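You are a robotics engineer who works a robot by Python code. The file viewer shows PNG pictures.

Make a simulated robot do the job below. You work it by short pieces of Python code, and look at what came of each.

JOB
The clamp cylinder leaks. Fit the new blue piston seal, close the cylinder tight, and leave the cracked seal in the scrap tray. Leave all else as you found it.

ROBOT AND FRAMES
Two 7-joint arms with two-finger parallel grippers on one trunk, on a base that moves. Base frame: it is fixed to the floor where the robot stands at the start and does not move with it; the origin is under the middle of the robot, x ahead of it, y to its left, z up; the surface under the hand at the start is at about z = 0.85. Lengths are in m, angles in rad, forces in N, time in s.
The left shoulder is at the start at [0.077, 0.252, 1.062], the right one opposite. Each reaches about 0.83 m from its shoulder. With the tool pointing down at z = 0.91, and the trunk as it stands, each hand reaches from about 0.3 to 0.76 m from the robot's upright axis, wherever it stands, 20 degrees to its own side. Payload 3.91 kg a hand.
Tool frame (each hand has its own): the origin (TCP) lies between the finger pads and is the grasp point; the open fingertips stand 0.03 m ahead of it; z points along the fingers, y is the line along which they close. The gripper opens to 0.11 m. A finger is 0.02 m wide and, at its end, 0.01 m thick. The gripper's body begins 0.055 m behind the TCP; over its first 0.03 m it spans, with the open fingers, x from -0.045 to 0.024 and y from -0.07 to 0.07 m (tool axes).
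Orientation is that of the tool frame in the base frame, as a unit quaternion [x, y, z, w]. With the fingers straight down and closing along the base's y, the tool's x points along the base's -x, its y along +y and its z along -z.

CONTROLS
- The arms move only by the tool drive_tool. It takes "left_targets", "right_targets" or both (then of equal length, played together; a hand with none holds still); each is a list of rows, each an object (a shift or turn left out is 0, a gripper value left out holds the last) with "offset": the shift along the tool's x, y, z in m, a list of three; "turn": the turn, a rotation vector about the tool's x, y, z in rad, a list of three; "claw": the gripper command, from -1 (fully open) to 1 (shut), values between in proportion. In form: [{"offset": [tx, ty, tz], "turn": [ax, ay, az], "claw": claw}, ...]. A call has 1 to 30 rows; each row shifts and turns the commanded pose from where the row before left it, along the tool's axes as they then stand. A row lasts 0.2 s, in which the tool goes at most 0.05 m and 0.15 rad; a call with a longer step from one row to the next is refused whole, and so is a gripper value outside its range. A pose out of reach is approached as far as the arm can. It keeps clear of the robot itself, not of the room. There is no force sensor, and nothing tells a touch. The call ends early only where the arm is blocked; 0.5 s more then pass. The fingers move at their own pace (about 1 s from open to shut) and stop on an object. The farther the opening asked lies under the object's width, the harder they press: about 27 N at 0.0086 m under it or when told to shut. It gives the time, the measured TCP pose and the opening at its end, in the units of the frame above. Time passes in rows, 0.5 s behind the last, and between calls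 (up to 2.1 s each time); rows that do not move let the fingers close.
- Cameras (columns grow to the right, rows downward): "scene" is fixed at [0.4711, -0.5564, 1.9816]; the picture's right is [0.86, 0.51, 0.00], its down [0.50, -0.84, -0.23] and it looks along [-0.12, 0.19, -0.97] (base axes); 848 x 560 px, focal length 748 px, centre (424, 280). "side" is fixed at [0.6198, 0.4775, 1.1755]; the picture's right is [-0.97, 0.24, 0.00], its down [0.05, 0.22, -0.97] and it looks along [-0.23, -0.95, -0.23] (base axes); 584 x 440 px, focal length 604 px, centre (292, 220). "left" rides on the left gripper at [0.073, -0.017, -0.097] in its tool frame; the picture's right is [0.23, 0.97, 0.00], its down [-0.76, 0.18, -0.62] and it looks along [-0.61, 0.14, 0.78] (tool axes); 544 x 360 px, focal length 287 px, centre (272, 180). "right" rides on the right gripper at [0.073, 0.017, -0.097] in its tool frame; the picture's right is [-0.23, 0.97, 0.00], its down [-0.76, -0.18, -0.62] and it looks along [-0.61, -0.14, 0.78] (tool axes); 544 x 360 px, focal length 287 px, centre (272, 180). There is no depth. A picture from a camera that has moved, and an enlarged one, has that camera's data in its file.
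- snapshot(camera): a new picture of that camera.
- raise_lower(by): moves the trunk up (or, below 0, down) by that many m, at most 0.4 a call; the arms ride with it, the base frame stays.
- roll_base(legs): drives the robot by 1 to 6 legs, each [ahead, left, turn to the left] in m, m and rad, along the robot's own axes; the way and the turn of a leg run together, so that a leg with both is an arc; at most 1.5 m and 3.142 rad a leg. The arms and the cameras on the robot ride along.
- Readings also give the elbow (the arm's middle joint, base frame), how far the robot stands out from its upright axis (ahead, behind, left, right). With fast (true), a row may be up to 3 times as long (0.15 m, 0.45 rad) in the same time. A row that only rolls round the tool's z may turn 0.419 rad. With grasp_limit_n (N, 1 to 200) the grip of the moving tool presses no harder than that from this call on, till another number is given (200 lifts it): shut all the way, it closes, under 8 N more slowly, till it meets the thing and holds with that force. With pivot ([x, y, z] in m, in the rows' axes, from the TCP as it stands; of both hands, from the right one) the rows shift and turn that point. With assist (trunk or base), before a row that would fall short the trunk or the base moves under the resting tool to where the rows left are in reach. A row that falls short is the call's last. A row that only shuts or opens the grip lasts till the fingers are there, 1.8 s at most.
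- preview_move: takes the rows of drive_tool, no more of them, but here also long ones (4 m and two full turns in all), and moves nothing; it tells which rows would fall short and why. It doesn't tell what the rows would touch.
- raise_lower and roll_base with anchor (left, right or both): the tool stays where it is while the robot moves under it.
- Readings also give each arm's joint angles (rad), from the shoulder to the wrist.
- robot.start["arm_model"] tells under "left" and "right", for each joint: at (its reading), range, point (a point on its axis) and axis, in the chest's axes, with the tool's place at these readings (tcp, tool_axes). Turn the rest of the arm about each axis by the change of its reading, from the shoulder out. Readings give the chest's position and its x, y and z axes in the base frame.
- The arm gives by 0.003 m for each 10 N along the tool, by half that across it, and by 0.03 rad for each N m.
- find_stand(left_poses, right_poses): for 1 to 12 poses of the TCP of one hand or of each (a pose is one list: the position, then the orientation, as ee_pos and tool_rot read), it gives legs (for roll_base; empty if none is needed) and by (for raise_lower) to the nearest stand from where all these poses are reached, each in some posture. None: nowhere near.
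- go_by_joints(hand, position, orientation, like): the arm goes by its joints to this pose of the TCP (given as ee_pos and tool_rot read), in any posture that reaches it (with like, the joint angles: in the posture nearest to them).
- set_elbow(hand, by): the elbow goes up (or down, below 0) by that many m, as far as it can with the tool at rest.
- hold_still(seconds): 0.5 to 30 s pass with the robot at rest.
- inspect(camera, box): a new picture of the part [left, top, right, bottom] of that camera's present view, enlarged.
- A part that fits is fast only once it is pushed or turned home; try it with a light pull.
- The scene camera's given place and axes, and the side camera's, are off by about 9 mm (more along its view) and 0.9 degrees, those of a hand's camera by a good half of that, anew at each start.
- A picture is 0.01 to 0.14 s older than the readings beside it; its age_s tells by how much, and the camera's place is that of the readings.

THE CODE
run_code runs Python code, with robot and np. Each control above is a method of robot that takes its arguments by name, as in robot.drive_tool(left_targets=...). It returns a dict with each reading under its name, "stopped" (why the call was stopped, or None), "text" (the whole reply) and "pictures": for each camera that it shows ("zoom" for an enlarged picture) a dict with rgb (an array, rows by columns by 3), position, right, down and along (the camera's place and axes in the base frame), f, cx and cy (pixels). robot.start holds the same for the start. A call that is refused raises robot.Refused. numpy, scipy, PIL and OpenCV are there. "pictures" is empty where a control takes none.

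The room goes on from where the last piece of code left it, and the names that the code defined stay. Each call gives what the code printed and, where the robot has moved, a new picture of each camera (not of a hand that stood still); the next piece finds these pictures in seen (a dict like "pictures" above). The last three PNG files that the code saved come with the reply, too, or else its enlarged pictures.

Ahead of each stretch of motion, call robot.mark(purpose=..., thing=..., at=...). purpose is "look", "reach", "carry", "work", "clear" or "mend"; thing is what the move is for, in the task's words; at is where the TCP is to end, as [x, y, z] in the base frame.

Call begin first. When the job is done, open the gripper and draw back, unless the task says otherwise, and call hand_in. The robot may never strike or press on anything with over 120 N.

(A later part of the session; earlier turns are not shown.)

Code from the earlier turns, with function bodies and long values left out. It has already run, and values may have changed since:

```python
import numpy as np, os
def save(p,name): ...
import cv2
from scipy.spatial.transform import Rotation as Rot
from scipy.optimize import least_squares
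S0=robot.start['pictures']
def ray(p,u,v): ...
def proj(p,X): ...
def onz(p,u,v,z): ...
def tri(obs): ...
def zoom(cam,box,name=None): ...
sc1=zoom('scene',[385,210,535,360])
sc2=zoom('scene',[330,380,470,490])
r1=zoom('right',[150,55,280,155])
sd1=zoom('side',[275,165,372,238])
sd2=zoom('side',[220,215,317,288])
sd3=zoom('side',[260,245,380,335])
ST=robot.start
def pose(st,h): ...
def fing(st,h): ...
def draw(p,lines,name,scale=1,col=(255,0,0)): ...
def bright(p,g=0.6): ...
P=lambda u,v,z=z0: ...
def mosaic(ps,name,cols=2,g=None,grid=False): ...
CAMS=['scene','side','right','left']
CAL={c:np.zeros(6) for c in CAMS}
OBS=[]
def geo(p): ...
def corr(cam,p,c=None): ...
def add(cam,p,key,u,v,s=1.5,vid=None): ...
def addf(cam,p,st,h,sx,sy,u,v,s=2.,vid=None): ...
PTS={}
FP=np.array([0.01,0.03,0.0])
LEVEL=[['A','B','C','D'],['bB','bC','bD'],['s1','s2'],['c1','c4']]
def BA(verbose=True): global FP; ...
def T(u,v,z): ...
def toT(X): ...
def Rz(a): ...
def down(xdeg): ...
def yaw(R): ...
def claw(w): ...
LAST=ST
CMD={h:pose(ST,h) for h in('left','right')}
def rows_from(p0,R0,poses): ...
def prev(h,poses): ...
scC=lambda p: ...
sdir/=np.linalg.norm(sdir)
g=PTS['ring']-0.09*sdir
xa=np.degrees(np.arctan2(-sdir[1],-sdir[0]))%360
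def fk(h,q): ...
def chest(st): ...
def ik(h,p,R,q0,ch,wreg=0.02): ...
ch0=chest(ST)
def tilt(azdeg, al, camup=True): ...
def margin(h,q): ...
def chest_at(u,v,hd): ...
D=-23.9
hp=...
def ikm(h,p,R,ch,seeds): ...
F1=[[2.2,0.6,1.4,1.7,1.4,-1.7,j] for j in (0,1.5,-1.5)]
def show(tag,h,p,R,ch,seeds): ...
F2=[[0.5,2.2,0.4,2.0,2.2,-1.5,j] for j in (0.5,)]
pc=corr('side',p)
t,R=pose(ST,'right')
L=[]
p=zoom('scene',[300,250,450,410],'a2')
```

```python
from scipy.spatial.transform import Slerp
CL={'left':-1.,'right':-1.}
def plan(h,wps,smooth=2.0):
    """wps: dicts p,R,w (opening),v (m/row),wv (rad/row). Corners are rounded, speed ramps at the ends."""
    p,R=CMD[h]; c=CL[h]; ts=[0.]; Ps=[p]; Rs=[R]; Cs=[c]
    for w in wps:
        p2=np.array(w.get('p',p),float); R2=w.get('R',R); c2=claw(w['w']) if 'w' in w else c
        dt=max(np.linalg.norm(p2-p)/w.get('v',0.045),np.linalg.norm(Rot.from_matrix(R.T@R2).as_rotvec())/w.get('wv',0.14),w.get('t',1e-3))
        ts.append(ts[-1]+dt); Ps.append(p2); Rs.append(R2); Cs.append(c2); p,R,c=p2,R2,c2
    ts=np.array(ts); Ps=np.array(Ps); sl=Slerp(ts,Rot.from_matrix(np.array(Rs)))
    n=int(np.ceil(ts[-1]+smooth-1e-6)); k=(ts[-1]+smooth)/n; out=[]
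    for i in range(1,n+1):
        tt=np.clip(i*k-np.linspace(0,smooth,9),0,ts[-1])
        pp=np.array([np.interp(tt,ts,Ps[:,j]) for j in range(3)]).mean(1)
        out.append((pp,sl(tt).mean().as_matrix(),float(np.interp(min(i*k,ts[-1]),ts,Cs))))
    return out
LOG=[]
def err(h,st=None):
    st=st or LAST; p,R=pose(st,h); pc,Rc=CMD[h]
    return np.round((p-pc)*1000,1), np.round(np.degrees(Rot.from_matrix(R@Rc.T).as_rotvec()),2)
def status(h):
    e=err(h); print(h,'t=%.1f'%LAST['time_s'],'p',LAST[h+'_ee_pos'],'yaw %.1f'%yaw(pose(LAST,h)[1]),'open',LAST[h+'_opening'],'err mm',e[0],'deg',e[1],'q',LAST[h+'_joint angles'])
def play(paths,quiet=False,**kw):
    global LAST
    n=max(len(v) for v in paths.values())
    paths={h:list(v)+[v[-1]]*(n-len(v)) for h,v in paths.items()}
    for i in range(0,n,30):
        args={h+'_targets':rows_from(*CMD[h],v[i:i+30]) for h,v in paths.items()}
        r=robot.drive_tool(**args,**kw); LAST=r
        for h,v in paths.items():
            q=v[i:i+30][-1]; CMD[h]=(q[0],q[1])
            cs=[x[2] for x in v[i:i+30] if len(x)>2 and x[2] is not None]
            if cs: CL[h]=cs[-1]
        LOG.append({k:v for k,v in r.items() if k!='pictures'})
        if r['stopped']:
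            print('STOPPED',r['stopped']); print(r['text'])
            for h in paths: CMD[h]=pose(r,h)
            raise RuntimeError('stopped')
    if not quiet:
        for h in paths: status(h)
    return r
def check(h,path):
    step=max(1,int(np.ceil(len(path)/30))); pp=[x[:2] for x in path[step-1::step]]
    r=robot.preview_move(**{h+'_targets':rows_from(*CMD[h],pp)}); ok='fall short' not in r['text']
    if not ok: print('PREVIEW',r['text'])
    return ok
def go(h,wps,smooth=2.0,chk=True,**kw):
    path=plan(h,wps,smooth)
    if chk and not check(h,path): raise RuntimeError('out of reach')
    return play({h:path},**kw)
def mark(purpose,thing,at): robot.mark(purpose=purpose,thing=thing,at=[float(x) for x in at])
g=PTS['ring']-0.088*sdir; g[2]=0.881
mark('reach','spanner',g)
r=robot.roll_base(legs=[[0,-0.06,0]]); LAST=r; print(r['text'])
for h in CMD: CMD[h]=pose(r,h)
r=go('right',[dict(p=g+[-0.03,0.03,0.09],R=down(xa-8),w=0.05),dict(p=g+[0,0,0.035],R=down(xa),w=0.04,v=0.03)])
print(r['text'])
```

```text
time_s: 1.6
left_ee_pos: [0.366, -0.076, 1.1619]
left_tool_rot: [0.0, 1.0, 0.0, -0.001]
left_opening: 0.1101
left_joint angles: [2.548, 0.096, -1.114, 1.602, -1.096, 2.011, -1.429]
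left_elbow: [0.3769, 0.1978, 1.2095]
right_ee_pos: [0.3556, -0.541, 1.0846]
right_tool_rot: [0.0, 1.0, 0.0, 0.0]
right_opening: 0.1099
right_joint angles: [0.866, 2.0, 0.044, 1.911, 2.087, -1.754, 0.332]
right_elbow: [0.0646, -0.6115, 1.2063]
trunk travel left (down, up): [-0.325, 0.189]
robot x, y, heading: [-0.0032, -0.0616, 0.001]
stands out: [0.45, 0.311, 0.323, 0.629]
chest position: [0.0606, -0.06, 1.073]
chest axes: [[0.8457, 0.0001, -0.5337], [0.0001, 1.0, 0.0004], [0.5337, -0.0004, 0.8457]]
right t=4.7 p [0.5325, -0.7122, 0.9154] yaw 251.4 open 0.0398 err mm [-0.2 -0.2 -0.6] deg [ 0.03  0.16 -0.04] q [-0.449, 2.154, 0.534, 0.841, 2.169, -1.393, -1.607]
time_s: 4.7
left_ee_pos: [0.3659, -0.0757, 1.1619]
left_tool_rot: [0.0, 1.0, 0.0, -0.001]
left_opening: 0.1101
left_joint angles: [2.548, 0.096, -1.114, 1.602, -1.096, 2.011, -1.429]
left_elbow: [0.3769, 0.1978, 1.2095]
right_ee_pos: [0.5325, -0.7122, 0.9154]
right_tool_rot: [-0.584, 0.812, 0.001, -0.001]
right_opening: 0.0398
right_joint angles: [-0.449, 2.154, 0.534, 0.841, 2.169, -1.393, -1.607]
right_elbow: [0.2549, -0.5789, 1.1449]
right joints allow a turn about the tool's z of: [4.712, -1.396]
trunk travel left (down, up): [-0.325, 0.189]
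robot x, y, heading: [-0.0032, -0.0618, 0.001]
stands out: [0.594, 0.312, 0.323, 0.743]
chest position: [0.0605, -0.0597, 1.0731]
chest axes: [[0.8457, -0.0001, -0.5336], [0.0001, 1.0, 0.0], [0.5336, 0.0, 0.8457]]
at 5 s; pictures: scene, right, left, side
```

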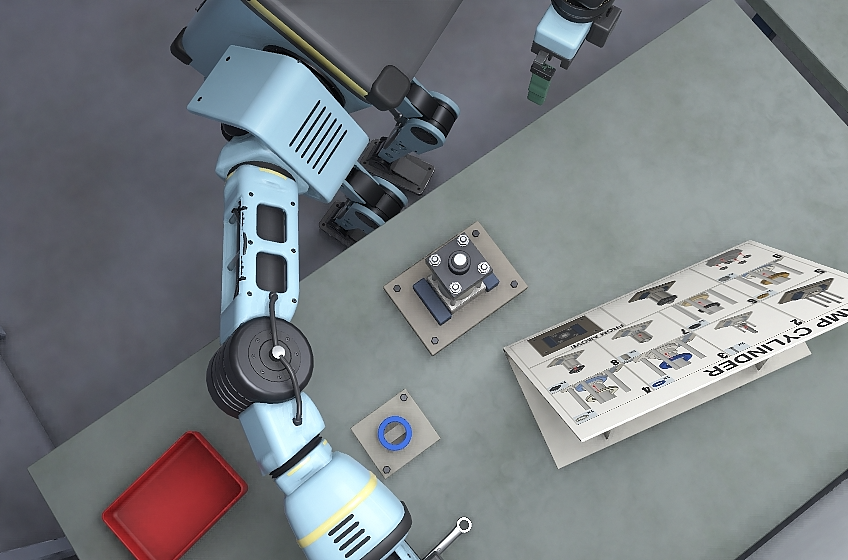

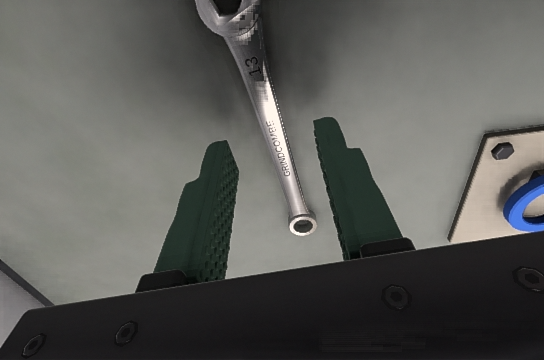

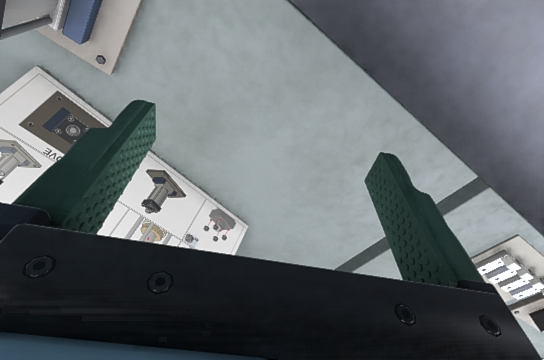

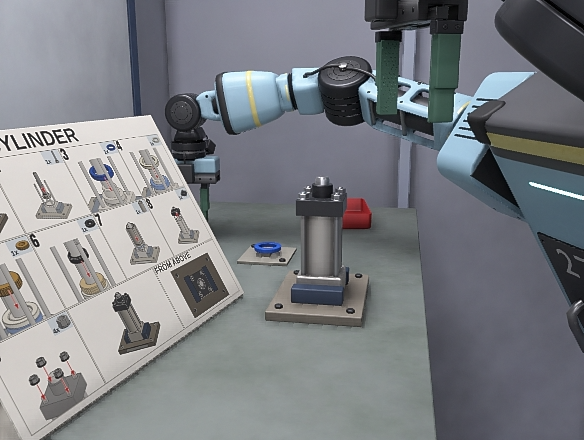

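```python
ST1=LAST
v1a=zoom('right',[258,185,348,245]); v1b=zoom('right',[454,120,544,180]); v1c=zoom('right',[180,0,300,80]); v1d=zoom('right',[190,95,370,215])
mosaic([v1a,v1b,v1c,v1d],'a1.png',g=0.8)
w1a=zoom('left',[60,30,150,90]); w1b=zoom('left',[0,50,90,110]); w1c=zoom('left',[200,195,290,255])
mosaic([w1a,w1b,w1c],'a2.png')
sc4=zoom('scene',[370,240,510,332]); save(sc4,'a3.png')
for k in ('ring','s1'): print(k,proj(corr('right',v1a),PTS[k]),proj(corr('right',v1b),PTS[k]))
```

```text
a1.png cell 544 360
a2.png cell 544 360
ring [252.74029247 222.83742062] [-921.25970753  612.83742062]
s1 [1815.37875043  235.57267442] [641.37875043 625.57267442]
at 5 s; pictures: a1.png, a2.png, a3.png
```

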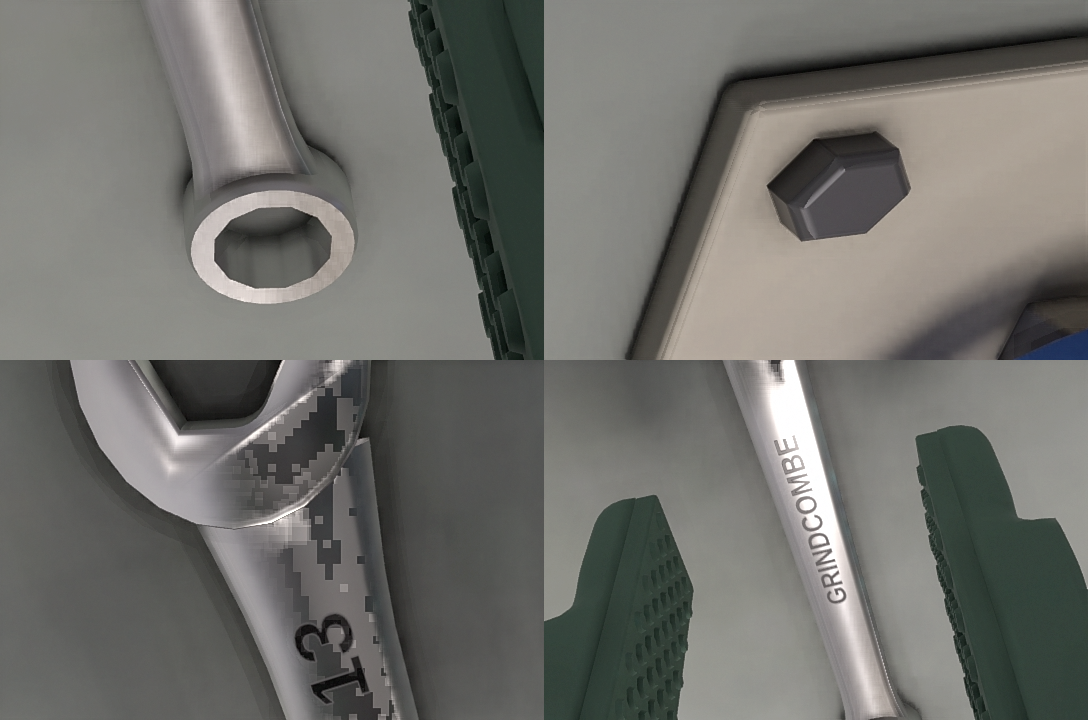

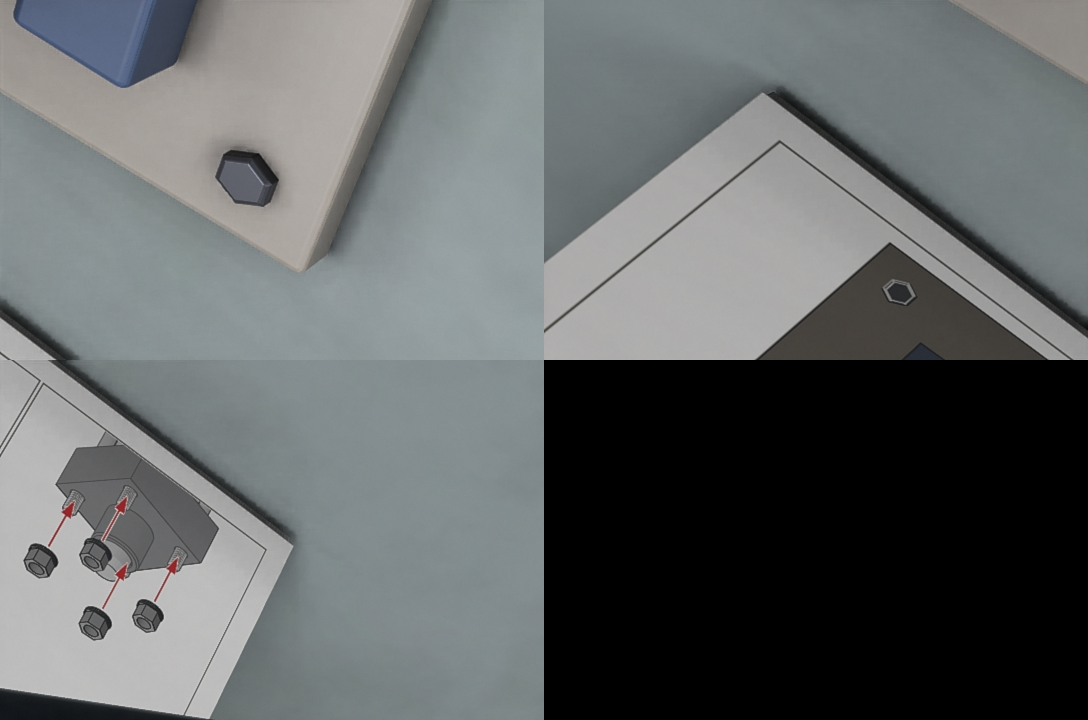

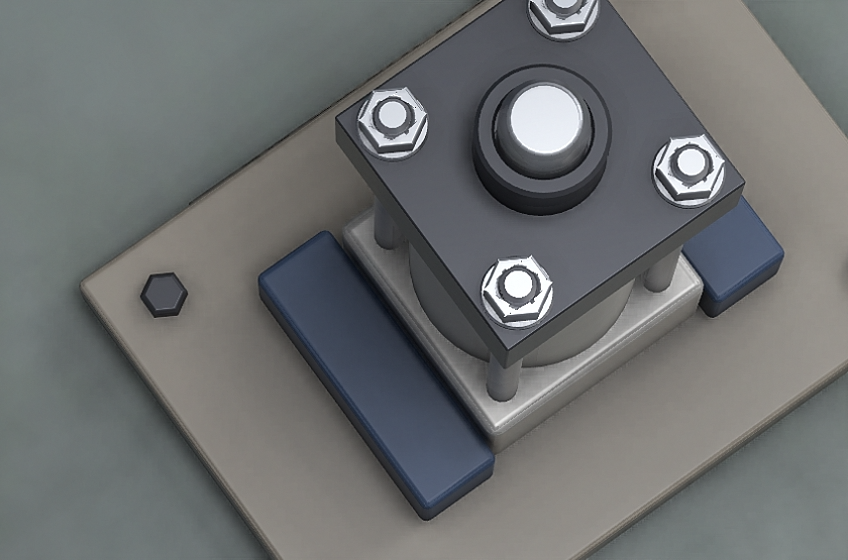

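```python
def camR(p):
    Rn=np.array([p['right'],p['down'],p['along']],float).T; U_,_,Vt=np.linalg.svd(Rn); return U_@Vt
MS={'left':[],'right':[]}
def note_mount(h,p,st):
    t,R=pose(st,h); MS[h].append((R.T@(np.array(p['position'])-t),R.T@camR(p)))
note_mount('right',S0['right'],ST); note_mount('right',v1a,ST1); note_mount('left',S0['left'],ST); note_mount('left',w1a,ST1)
for h in MS:
    for a,b in MS[h]: print(h,np.round(a,4),np.round(b.T.ravel(),4))
add('right',v1a,'ring',273,247,vid='r1'); add('right',v1b,'s2',311,199,vid='r1')
addf('right',v1d,ST1,'right',1,-1,112,135,1.5); addf('right',v1d,ST1,'right',-1,-1,150,228,1.5); addf('right',v1d,ST1,'right',1,1,372,77,1.5)
add('left',w1a,'bC',242,181,vid='l1'); add('left',w1b,'c1',236,141,vid='l1'); add('left',w1c,'c4',267,189,vid='l1')
for i,o in enumerate(OBS):
    if o[6] is None and isinstance(o[4],str) and o[0] in('left','right'): OBS[i]=o[:6]+(o[0][0]+'0',)
BA()
```

```text
left [ 0.0727 -0.0185 -0.0974] [ 0.2292  0.9734  0.0013 -0.7608  0.18   -0.6235 -0.6071  0.142   0.7818]
left [ 0.0727 -0.0188 -0.0959] [ 2.267e-01  9.740e-01  6.000e-04 -7.604e-01  1.775e-01 -6.247e-01
 -6.085e-01  1.412e-01  7.809e-01]
right [ 0.0739  0.0168 -0.0964] [-2.259e-01  9.742e-01  7.000e-04 -7.620e-01 -1.762e-01 -6.231e-01
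 -6.069e-01 -1.413e-01  7.821e-01]
right [ 0.0723  0.0167 -0.0972] [-0.2269  0.9739 -0.0014 -0.761  -0.1782 -0.6237 -0.6077 -0.1405  0.7816]
scene [-5.4 -6.4 10.1 -7.3  1.4  9.5] [2.7 2.9 1.5 2.9 2.8 2.5]
side [-2.4  0.5  0.1  1.2 -0.   7.2] [0.9 1.3 2.5 1.3 2.1 2.2]
right [ 5.4  4.5 16.  -1.5 -1.5  5. ] [2.9 2.3 1.7 0.4 1.2 1.5]
left [-0.7 -3.5 -6.1  3.3 -1.9 -0.1] [2.4 2.3 1.3 0.4 1.2 1.5]
FP [0.00958857 0.02740181 0.00060895] [8.74027960e-05 1.90349746e-03 1.74111560e-04]
A [ 0.3455 -0.3464  1.018 ] [0.4 0.6 1.9]
B [ 0.3881 -0.3651  1.018 ] [0.3 0.5 1.9]
C [ 0.407  -0.3229  1.018 ] [0.4 0.6 1.9]
D [ 0.3645 -0.3038  1.018 ] [0.4 0.8 1.9]
bB [ 0.3913 -0.4215  0.8701] [0.5 0.5 2. ]
bC [ 0.451  -0.2861  0.8701] [0.6 0.7 2. ]
bD [ 0.3611 -0.2469  0.8701] [0.7 0.9 2. ]
c1 [ 0.4917 -0.3725  0.8635] [0.6 0.7 2. ]
c2 [ 0.5977 -0.4499  1.0901] [0.6 0.9 2. ]
c3 [ 0.6381 -0.4904  0.8561] [0.8 0.7 2.3]
c4 [ 0.7275 -0.0484  0.8635] [1.4 0.9 2. ]
ring [ 0.5593 -0.6263  0.8613] [0.4 0.6 2. ]
rod [ 0.3764 -0.3343  1.0358] [0.4 0.8 1.9]
s1 [ 0.3934 -0.5161  0.8625] [0.5 0.6 2. ]
s2 [ 0.4247 -0.617   0.8625] [0.4 0.5 2. ]
seal [ 0.4091 -0.5667  0.874 ] [0.5 0.6 2. ]
rms 1.291104397902404
  big right seal r0 [-0.  2.]
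  big side s2 None [ 2.2 -0.7]
  big right f None [0.7 3. ]
  big right f None [0.6 2.4]
  big right f None [-0.8 -7.7]
  big right f None [-1.3 -6. ]
  big right f None [-2.4 -7.9]
at 5 s; pictures: none, as the robot has not moved
```

```python
def mk_mount(s):
    al=np.array([-0.6075,-0.1413*s,0.7816]); al/=np.linalg.norm(al)
    ri=np.array([al[1],-al[0],0]); ri/=np.linalg.norm(ri); dn=np.cross(al,ri)
    return np.array([0.073,0.017*s,-0.0968]),np.array([ri,dn,al]).T
MOUNT={'right':mk_mount(1),'left':mk_mount(-1)}
print(MOUNT)
def tool_from_cam(h,p):
    R=camR(p)@MOUNT[h][1].T; return np.array(p['position'])-R@MOUNT[h][0],R
for h,p,st in [('right',S0['right'],ST),('right',v1a,ST1),('left',S0['left'],ST),('left',w1a,ST1)]:
    t,R=tool_from_cam(h,p); print(h,np.round(t,4),st[h+'_ee_pos'],np.round(Rot.from_matrix(R).as_quat(),4),st[h+'_tool_rot'])
    c=chest(st); a,b,_=fk(h,st[h+'_joint angles']); print('   fk',np.round(c[0]+c[1]@a,4))
print(CMD['right'][0])
for i,o in enumerate(OBS):
    if not isinstance(o[4],str) and o[0] in MOUNT:
        t,R=tool_from_cam(o[0],o[1]); OBS[i]=o[:4]+(('f',t,R)+o[4][3:],)+o[5:]
def addf(cam,p,st,h,sx,sy,u,v,s=2.,vid=None):
    t,R=tool_from_cam(h,p) if cam==h else pose(st,h)
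    OBS.append((cam,geo(p),u,v,('f',t,R,sx,sy*st[h+'_opening']/2),s,vid))
def BA(verbose=True,vs=0.0005):
    global FP,VID
    keys=sorted({o[4] for o in OBS if isinstance(o[4],str)})
    vids=sorted({o[6] for o in OBS if o[6] is not None})
    for k in keys:
        if k not in PTS: PTS[k]=tri([(corr(o[0],o[1]),o[2],o[3]) for o in OBS if isinstance(o[4],str) and o[4]==k])[0]
    x0=np.concatenate([CAL[c] for c in CAMS]+[FP]+[PTS[k] for k in keys]+[np.zeros(6*len(vids))])
    n=27+3*len(keys); N=len(OBS)
    RN=np.array([camR(o[1]) for o in OBS]); PN=np.array([o[1]['position'] for o in OBS]); F=np.array([o[1]['f'] for o in OBS]); C0=np.array([[o[1]['cx'],o[1]['cy']] for o in OBS])
    UV=np.array([o[2:4] for o in OBS],float); SG=np.array([o[5] for o in OBS]); ci=np.array([CAMS.index(o[0]) for o in OBS]); vi=np.array([vids.index(o[6]) if o[6] is not None else len(vids) for o in OBS])
    isf=np.array([not isinstance(o[4],str) for o in OBS]); ki=np.array([keys.index(o[4]) if isinstance(o[4],str) else 0 for o in OBS])
    Fo=[o[4] for o in OBS if not isinstance(o[4],str)]; Ft=np.array([k[1] for k in Fo]); FR=np.array([k[2] for k in Fo]); Fx=np.array([k[3] for k in Fo]); Fy=np.array([k[4] for k in Fo])
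    def res(x):
        fp=x[24:27]; pt=x[27:n].reshape(-1,3); vv=np.vstack([x[n:].reshape(-1,6),np.zeros(6)])
        c=x[:24].reshape(4,6)[ci]+vv[vi]
        X=pt[ki].copy(); X[isf]=Ft+np.einsum('nij,nj->ni',FR,np.stack([Fx*fp[0],Fy+np.sign(Fy)*fp[2],np.full(len(Fx),fp[1])],1))
        Y=np.einsum('nji,nj->ni',RN,X-PN)-c[:,3:]; Y=Rot.from_rotvec(-c[:,:3]).apply(Y)
        r=list(((C0+F[:,None]*Y[:,:2]/Y[:,2:]-UV)/SG[:,None]).ravel())
        for i in range(4):
            k=1 if i<2 else 0.6
            r+=list(x[6*i:6*i+3]/(0.011*k))+list(x[6*i+3:6*i+6]/(0.007*k))
        r+=[(fp[0]-0.01)/0.0005,(fp[1]-0.03)/0.002,fp[2]/0.0005]
        for L in LEVEL:
            zs=np.array([pt[keys.index(k)][2] for k in L if k in keys]); r+=list((zs-zs.mean())/0.0001)
        r+=list((vv[:-1]/np.array([.001]*3+[vs]*3)).ravel())
        return np.array(r)
    s=least_squares(res,x0,x_scale=0.001,loss='soft_l1',f_scale=2.)
    x=s.x; cov=np.linalg.inv(s.jac.T@s.jac); sg=np.sqrt(np.diag(cov))
    for i,c in enumerate(CAMS): CAL[c]=x[6*i:6*i+6]
    FP=x[24:27]; VID={v:x[n+6*j:n+6*j+6] for j,v in enumerate(vids)}
    for i,k in enumerate(keys): PTS[k]=x[27+3*i:30+3*i]
    if verbose:
        for i,c in enumerate(CAMS): print(c,np.round(CAL[c]*1000,1),np.round(sg[6*i:6*i+6]*1000,1))
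        print('FP',FP,sg[24:27])
        for i,k in enumerate(keys): print(k,np.round(PTS[k],4),np.round(sg[27+3*i:30+3*i]*1000,1))
        for v in vids: print(v,np.round(VID[v]*1000,1))
        r=s.fun[:2*N].reshape(-1,2); print('rms',np.sqrt((r**2).mean()))
        for o,e in zip(OBS,r):
            if np.abs(e).max()>1.8: print('  big',o[0],o[4] if isinstance(o[4],str) else 'f',o[6],np.round(e,1))
BA()
```

```text
{'right': (array([ 0.073 ,  0.017 , -0.0968]), array([[-0.22654533, -0.76130915, -0.60752415],
       [ 0.97400062, -0.17707487, -0.14130562],
       [ 0.        , -0.62374103,  0.78163107]])), 'left': (array([ 0.073 , -0.017 , -0.0968]), array([[ 0.22654533, -0.76130915, -0.60752415],
       [ 0.97400062,  0.17707487,  0.14130562],
       [ 0.        , -0.62374103,  0.78163107]]))}
right [ 0.3548 -0.4816  1.0841] [0.3558, -0.4814, 1.0846] [-3.e-04  1.e+00 -3.e-04 -5.e-04] [0.0, 1.0, 0.0, 0.0]
   fk [ 0.3568 -0.4815  1.0858]
right [ 0.5329 -0.7116  0.9158] [0.5325, -0.7122, 0.9154] [-0.5837  0.8119  0.0016 -0.0013] [-0.584, 0.812, 0.001, -0.001]
   fk [ 0.533  -0.7118  0.9154]
left [ 0.3659 -0.0166  1.1622] [0.3656, -0.0152, 1.1617] [-1.4e-03  1.0e+00 -7.0e-04 -1.0e-03] [0.0, 1.0, 0.0, -0.001]
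   fk [ 0.3666 -0.0162  1.162 ]
left [ 0.3663 -0.0775  1.161 ] [0.3659, -0.0757, 1.1619] [-1.e-04  1.e+00 -2.e-04 -3.e-04] [0.0, 1.0, 0.0, -0.001]
   fk [ 0.366  -0.0757  1.1622]
[ 0.53271813 -0.71197775  0.916     ]
scene [-6.8 -7.3 10.5 -6.5  0.3  8.1] [2.8 3.  1.5 3.  2.9 2.5]
side [-2.6  1.1  0.6  0.6  0.4  6. ] [1.  1.4 2.6 1.3 2.1 2.4]
right [ 4.7  2.3 15.9 -1.5 -2.6  4.9] [3.  2.5 1.5 0.4 1.2 1.5]
left [ 0.2  0.7 -6.2  1.2 -1.7 -0.5] [2.5 2.4 1.3 0.4 1.2 1.5]
FP [0.00964097 0.0277498  0.00071514] [7.47478953e-05 1.84497862e-03 1.63233568e-04]
A [ 0.3454 -0.3464  1.0175] [0.4 0.7 1.9]
B [ 0.3881 -0.3651  1.0175] [0.4 0.6 1.9]
C [ 0.407  -0.3229  1.0175] [0.5 0.7 1.9]
D [ 0.3645 -0.3039  1.0175] [0.5 0.9 1.9]
bB [ 0.3913 -0.4218  0.8693] [0.6 0.6 1.9]
bC [ 0.4512 -0.2867  0.8693] [0.7 0.7 1.9]
bD [ 0.3611 -0.247   0.8693] [0.7 1.  1.9]
c1 [ 0.492  -0.3729  0.8626] [0.7 0.7 2. ]
c2 [ 0.598  -0.45    1.0898] [0.7 0.9 2. ]
c3 [ 0.6385 -0.4912  0.8555] [0.9 0.7 2.3]
c4 [ 0.728  -0.0482  0.8626] [1.4 1.  2. ]
ring [ 0.5594 -0.6273  0.8604] [0.5 0.7 2. ]
rod [ 0.3765 -0.3344  1.0353] [0.5 0.9 1.9]
s1 [ 0.3934 -0.5168  0.8615] [0.5 0.6 1.9]
s2 [ 0.4248 -0.618   0.8615] [0.5 0.6 1.9]
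seal [ 0.4091 -0.5674  0.8731] [0.5 0.7 2. ]
l0 [ 0.2 -0.3  0.4 -0.1 -0.2 -0. ]
l1 [-0.2  0.4 -0.3  0.2  0.1 -0.2]
r0 [-0.4  0.6 -0.3  0.3  0.7 -0.1]
r1 [ 0.3 -0.3 -0.3 -0.2 -0.4  0.3]
rms 0.44803514382524456
  big right seal r0 [-0.   1.9]
at 5 s; pictures: none, as the robot has not moved
```

```python
def cc(cam,p,vid=None): return corr(cam,p,CAL[cam]+(VID[vid] if vid else 0))
top=tri([(cc('right',v1b,'r1'),204,107),(cc('scene',sc2),349,501),(cc('right',r1,'r0'),110,293)]); print(top)
def zfit(p,xy,u,v):
    zs=np.linspace(0.8,1.2,8001); X=np.c_[np.tile(xy[:2],(len(zs),1)),zs]; d=np.linalg.norm(proj(p,X)-[u,v],axis=1); return zs[d.argmin()],d.min()
print('plate bottom',zfit(cc('right',v1b,'r1'),top[0],184,79))
t2=tri([(cc('side',sd2),103,280),(cc('scene',sc2),630,297),(cc('right',r1,'r0'),389,335)]); print(t2, zfit(cc('side',sd2),t2[0],103,294))
t3=tri([(cc('side',sd3),25,326),(cc('scene',sc1),677,288),(cc('left',w1a,'l1'),301,271)]); print(t3, zfit(cc('side',sd3),t3[0],26,367),zfit(cc('left',w1a,'l1'),t3[0],330,251))
def circ(c,r,n=48,a0=0,R=np.eye(3)): return [np.array(c)+R@np.array([r*np.cos(a),r*np.sin(a),0]) for a in a0+np.linspace(0,2*np.pi,n+1)]
pa=cc('right',v1a,'r1'); c=PTS['ring']
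draw(pa,[circ(c,0.0105),circ(c-[0,0,0.008],0.0105),circ(c,0.0076,12,np.arctan2(sdir[1],sdir[0]))],'a1.png',scale=2)
pd=cc('right',v1d,'r1'); pc_=cc('right',v1c,'r1')
for z in (0.856,0.858):
    print(z,[np.round(onz(pd,u,v,z),4) for u,v in [(181,0),(250,0),(297,330),(349,330)]], np.round(onz(pc_,338,310,z),4))
```

```text
(array([ 0.42973829, -0.63013742,  0.85597391]), [np.float64(0.0004), np.float64(0.0006), np.float64(0.0004)])
plate bottom (np.float64(0.8511500000000001), np.float64(4.982867093465532))
(array([ 0.46983268, -0.54040667,  0.85579312]), [np.float64(0.0003), np.float64(0.0003), np.float64(0.0005)]) (np.float64(0.8512500000000001), np.float64(0.041069257629690284))
(array([ 0.47115099, -0.27920138,  0.86380788]), [np.float64(0.0003), np.float64(0.0004), np.float64(0.0002)]) (np.float64(0.85175), np.float64(0.4542416556306904)) (np.float64(0.84885), np.float64(2.635428551344375))
0.856 [array([ 0.5362, -0.7301,  0.856 ]), array([ 0.5257, -0.7234,  0.856 ]), array([ 0.5597, -0.6483,  0.856 ]), array([ 0.5492, -0.6415,  0.856 ])] [ 0.5261 -0.7401  0.856 ]
0.858 [array([ 0.5356, -0.7307,  0.858 ]), array([ 0.5253, -0.7241,  0.858 ]), array([ 0.5589, -0.65  ,  0.858 ]), array([ 0.5485, -0.6432,  0.858 ])] [ 0.5257 -0.7405  0.858 ]
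at 5 s; pictures: a1.png
```

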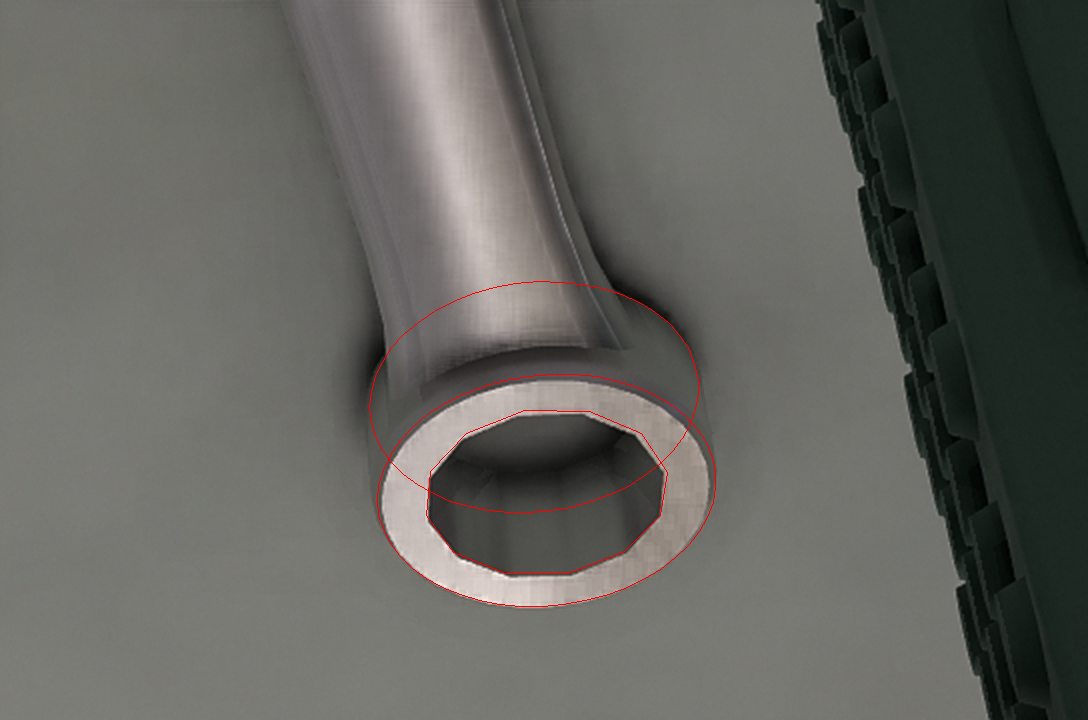

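```python
ZT=0.851
sa=np.radians(74.0); sdir=np.array([np.cos(sa),np.sin(sa),0]); LEV=0.088
g=PTS['ring']-LEV*sdir; g[2]=0.8805; SPG=(g.copy(),down(254.0))
mark('reach','spanner',g)
r=go('right',[dict(p=g+[0,0,0.012],R=SPG[1],w=0.03,v=0.02),dict(p=g,v=0.008)],smooth=1.5)
def grip(h,w,**kw):
    c=1.0 if w<=0 else claw(w)
    return play({h:[(CMD[h][0],CMD[h][1],c)]},**kw)
r=grip('right',0)
```

```text
right t=6.0 p [0.5344, -0.7119, 0.8812] yaw 254.2 open 0.0299 err mm [-0.8 -0.   0.7] deg [0.02 0.16 0.22] q [-0.531, 2.149, 0.555, 0.84, 2.18, -1.328, -1.658]
right t=6.6 p [0.5344, -0.7118, 0.8813] yaw 254.2 open 0.0133 err mm [-0.8  0.1  0.8] deg [0.02 0.16 0.22] q [-0.531, 2.149, 0.555, 0.841, 2.18, -1.328, -1.656]
at 7 s; pictures: scene, right, side
```

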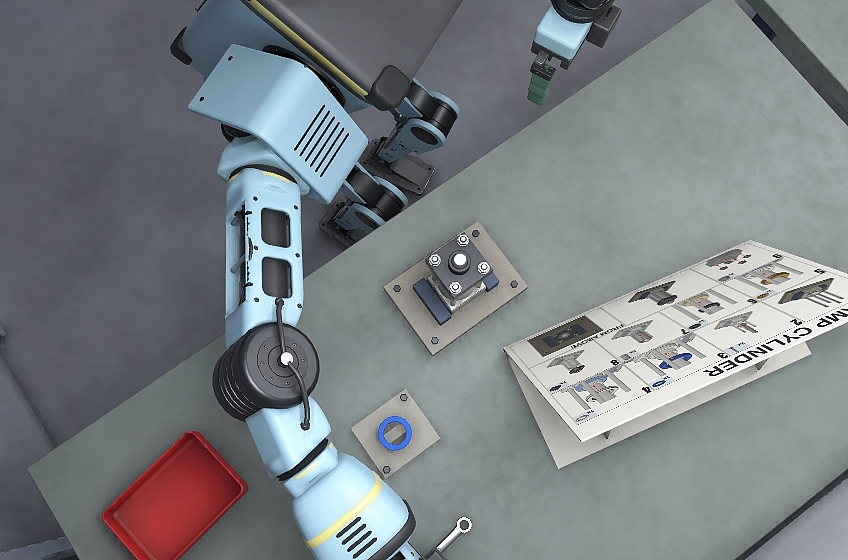

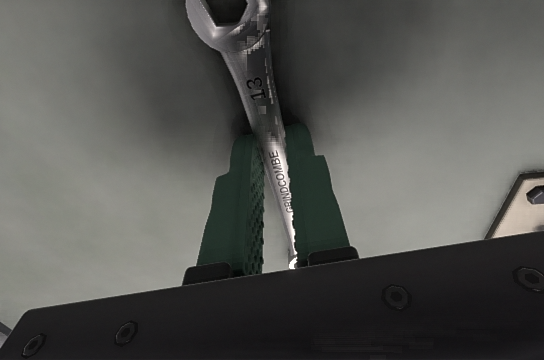

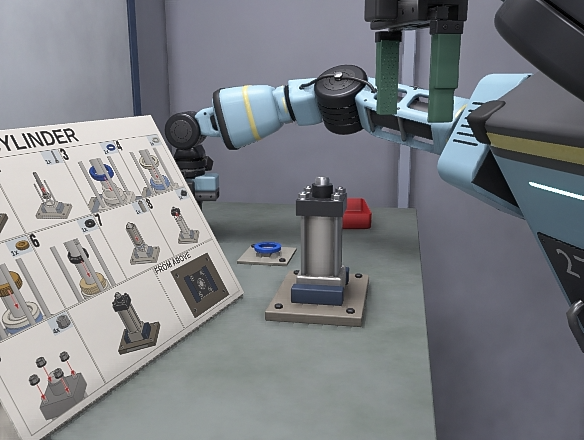

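```python
STG=LAST
gref=zoom('right',[170,0,350,120]); gref2=zoom('right',[235,210,325,270]); sc5=zoom('scene',[380,480,520,560])
print(tool_from_cam('right',gref)[0],onz(cc('scene',sc5),510,348,PTS['ring'][2]))
def rect(p,c,half,z=None,n=400,g=None):
    """top view of the plane z round c, base x up... image right = base +x, image up = base +y"""
    z=c[2] if z is None else z
    xs=(np.arange(n)+0.5)/n*2*half-half
    X,Y=np.meshgrid(c[0]+xs,c[1]-xs); uv=proj(p,np.stack([X,Y,np.full_like(X,z)],-1)).astype(np.float32)-0.5
    im=cv2.remap(np.asarray(p['rgb']).astype(np.uint8),uv[...,0],uv[...,1],cv2.INTER_CUBIC)
    if g: im=(255*(im/255.)**g).astype(np.uint8)
    q=dict(rgb=im,position=np.array([c[0],c[1],z+100.]),right=np.array([1.,0,0]),down=np.array([0,-1.,0]),along=np.array([0,0,-1.]),f=100*n/(2*half),cx=n/2,cy=n/2)
    return q
def over(p,lines,col=(255,0,0),scale=1):
    im=draw(p,lines,'/tmp/o.png',scale=scale,col=col); q=dict(p); q['rgb']=np.asarray(im)
    for k in('f','cx','cy'): q[k]=p[k]*scale
    return q
scN=zoom('scene',[390,218,530,311]); pN=cc('scene',scN)
mosaic([rect(pN,PTS[k],0.012,z=PTS[k][2]-0.002) for k in 'ABCD'],'a1.png')
mosaic([gref,gref2,sc5],'a2.png')
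```

```text
[ 0.53479691 -0.7114133   0.88072426] [ 0.5593278  -0.62726635  0.86038231]
a1.png cell 400 400
a2.png cell 848 560
at 7 s; pictures: a1.png, a2.png
```

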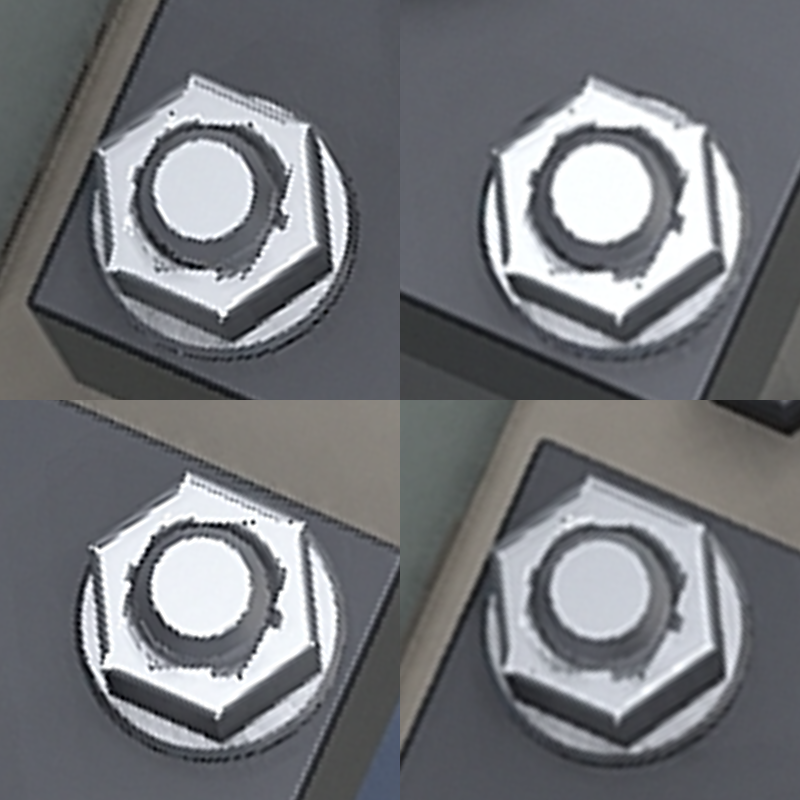

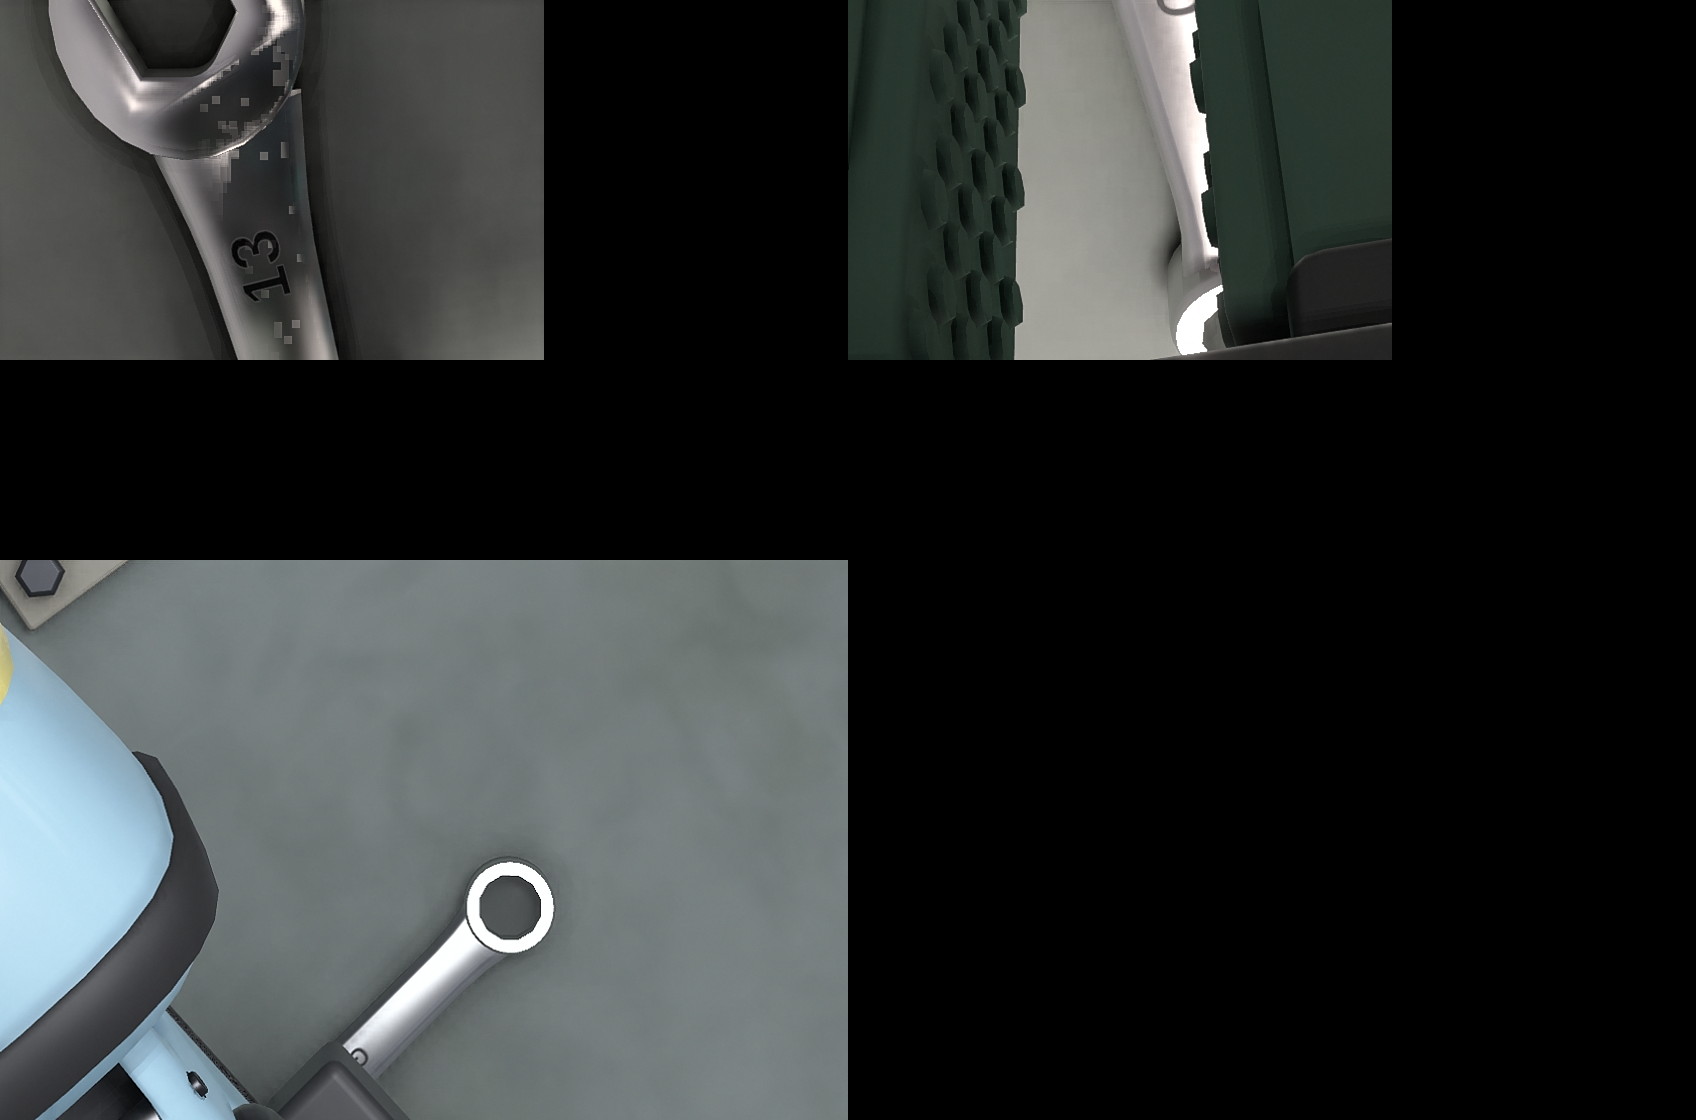

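```python
O=np.mean([PTS[k] for k in 'ABCD'],0)
ps=cc('side',sd1)
for nm,xy,u,v in [('nut top D',PTS['D'],374,177),('flange D',PTS['D'],374,203),('boss top',O,286,116),('rod',O,286,72)]: print(nm,zfit(ps,xy,u,v))
hc=T(-0.0315,0.0315,0); print('head top',zfit(ps,hc,410,220),'head bottom',zfit(ps,hc,407,314))
tg=(np.array(STG['right_ee_pos'])+tool_from_cam('right',gref)[0]+g)/3
RING=down(254.05).T@(PTS['ring']-tg); print(RING)   # ring's top centre in the tool frame
RH=0.0092
def sp_pose(k,a,zb):
    """handle at table angle a, ring's underside at height zb"""
    R=down(a+D); c=NUT[k].copy(); c[2]=zb+RH
    return c-R@RING,R
NUT={k:PTS[k]+[0.0002,0.0001,0] for k in 'ABCD'}; D=-23.7
p,R=sp_pose('A',270,1.0175+0.004)
mark('carry','spanner',p)
r=go('right',[dict(p=g+[0,0,0.03],v=0.025),dict(p=[0.42,-0.58,1.06]),dict(p=p+[0,0,0.02],R=R),dict(p=p,v=0.012)])
za=zoom('scene',[390,218,490,284]); zb=zoom('side',[275,160,372,233]); zc=zoom('right',[170,0,350,120]); zd=zoom('right',[235,210,325,270])
mosaic([za,zb,zc,zd],'a1.png')
```

```text
nut top D (np.float64(1.0156), np.float64(0.46560378099284827))
flange D (np.float64(1.00955), np.float64(0.912327286446387))
boss top (np.float64(1.0249), np.float64(0.09976773353145468))
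rod (np.float64(1.0352999999999999), np.float64(0.4953425534454975))
head top (np.float64(1.0076), np.float64(4.099800877442579)) head bottom (np.float64(0.9858), np.float64(2.932205088725405))
[-0.08792643 -0.00049804  0.02045911]
right t=9.9 p [0.3107, -0.427, 1.0495] yaw 246.4 open 0.0133 err mm [ 0.9 -0.4 -1.7] deg [-0.1  -0.06  0.13] q [0.73, 1.855, 0.36, 2.311, 2.143, -1.747, -0.342]
a1.png cell 848 560
at 10 s; pictures: scene, right, side, a1.png
```

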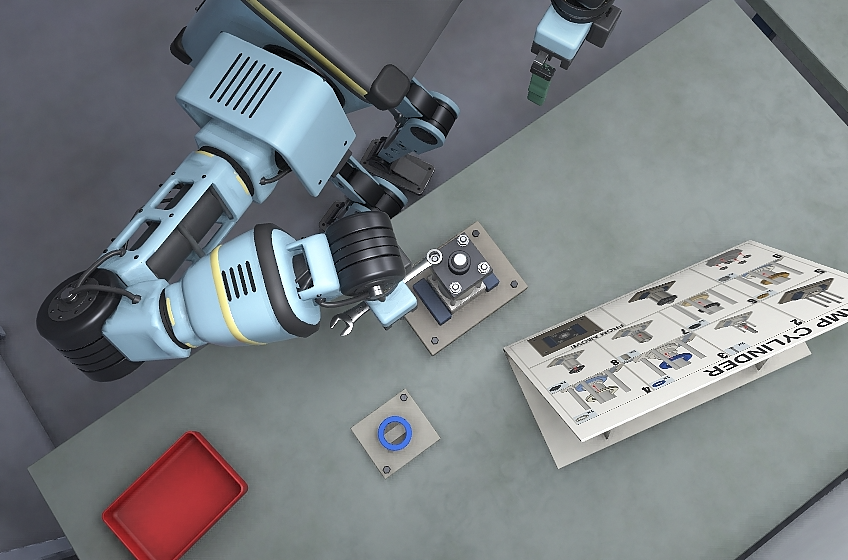

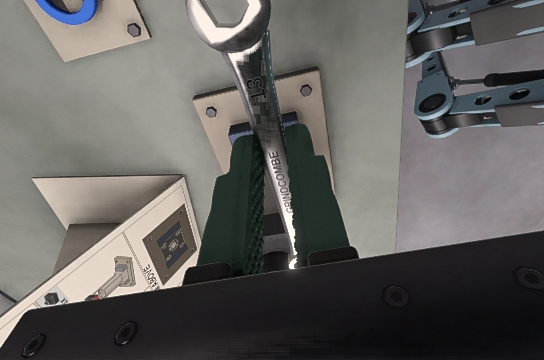

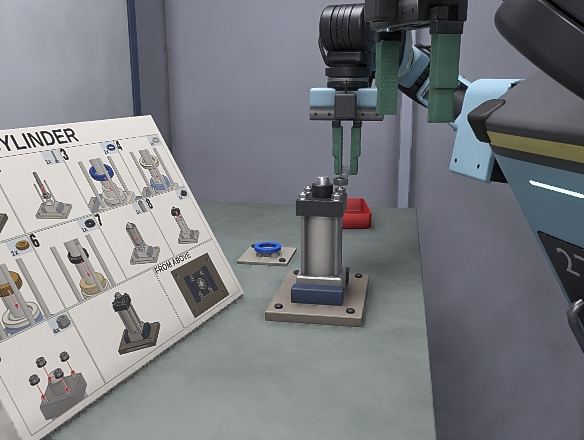

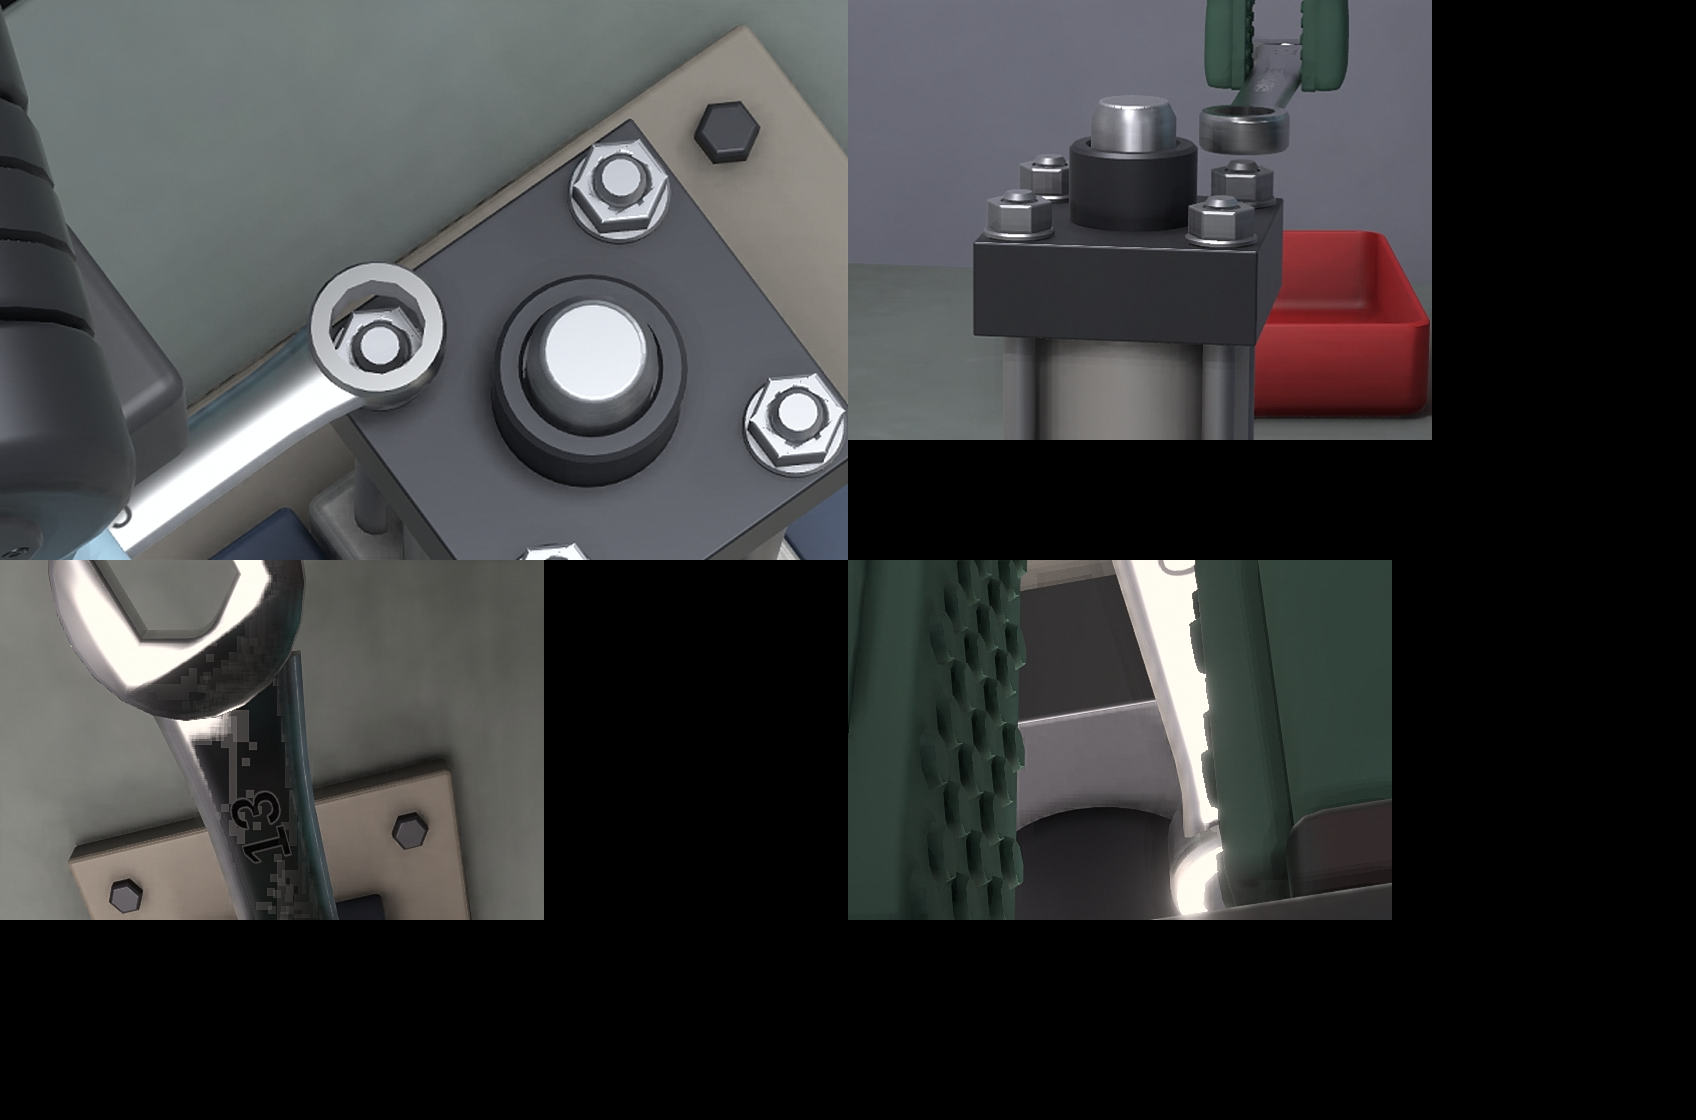

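```python
ST2=LAST
X,e=tri([(cc('scene',za),377,327),(cc('side',zb),397,114)]); print('ring',X,e)
X2,e=tri([(cc('scene',za),379,346),(cc('side',zb),396,163)]); print('stud',X2,e,PTS['A'], 'diff mm',(X-X2)*1000)
print('cmd ring',CMD['right'][0]+CMD['right'][1]@RING, 'cam tool',tool_from_cam('right',zc)[0]-CMD['right'][0])
v2b=zoom('right',[90,0,180,60]); v2c=zoom('right',[135,150,225,210])
mosaic([v2b,v2c,over(cc('side',zb),[circ(X,0.0105),circ(X-[0,0,0.008],0.0105)]),],'a1.png')
```

```text
ring [ 0.34527284 -0.34652869  1.0292629 ] [np.float64(0.0002), np.float64(0.0002)]
stud [ 0.34547869 -0.34631075  1.01740458] [np.float64(0.0003), np.float64(0.0003)] [ 0.34540778 -0.34641038  1.01751175] diff mm [-0.2058427  -0.21793791 11.85832238]
cmd ring [ 0.34560778 -0.34631038  1.0307    ] cam tool [-0.0007359   0.00030793 -0.00104186]
a1.png cell 584 440
at 10 s; pictures: o.png, a1.png
```

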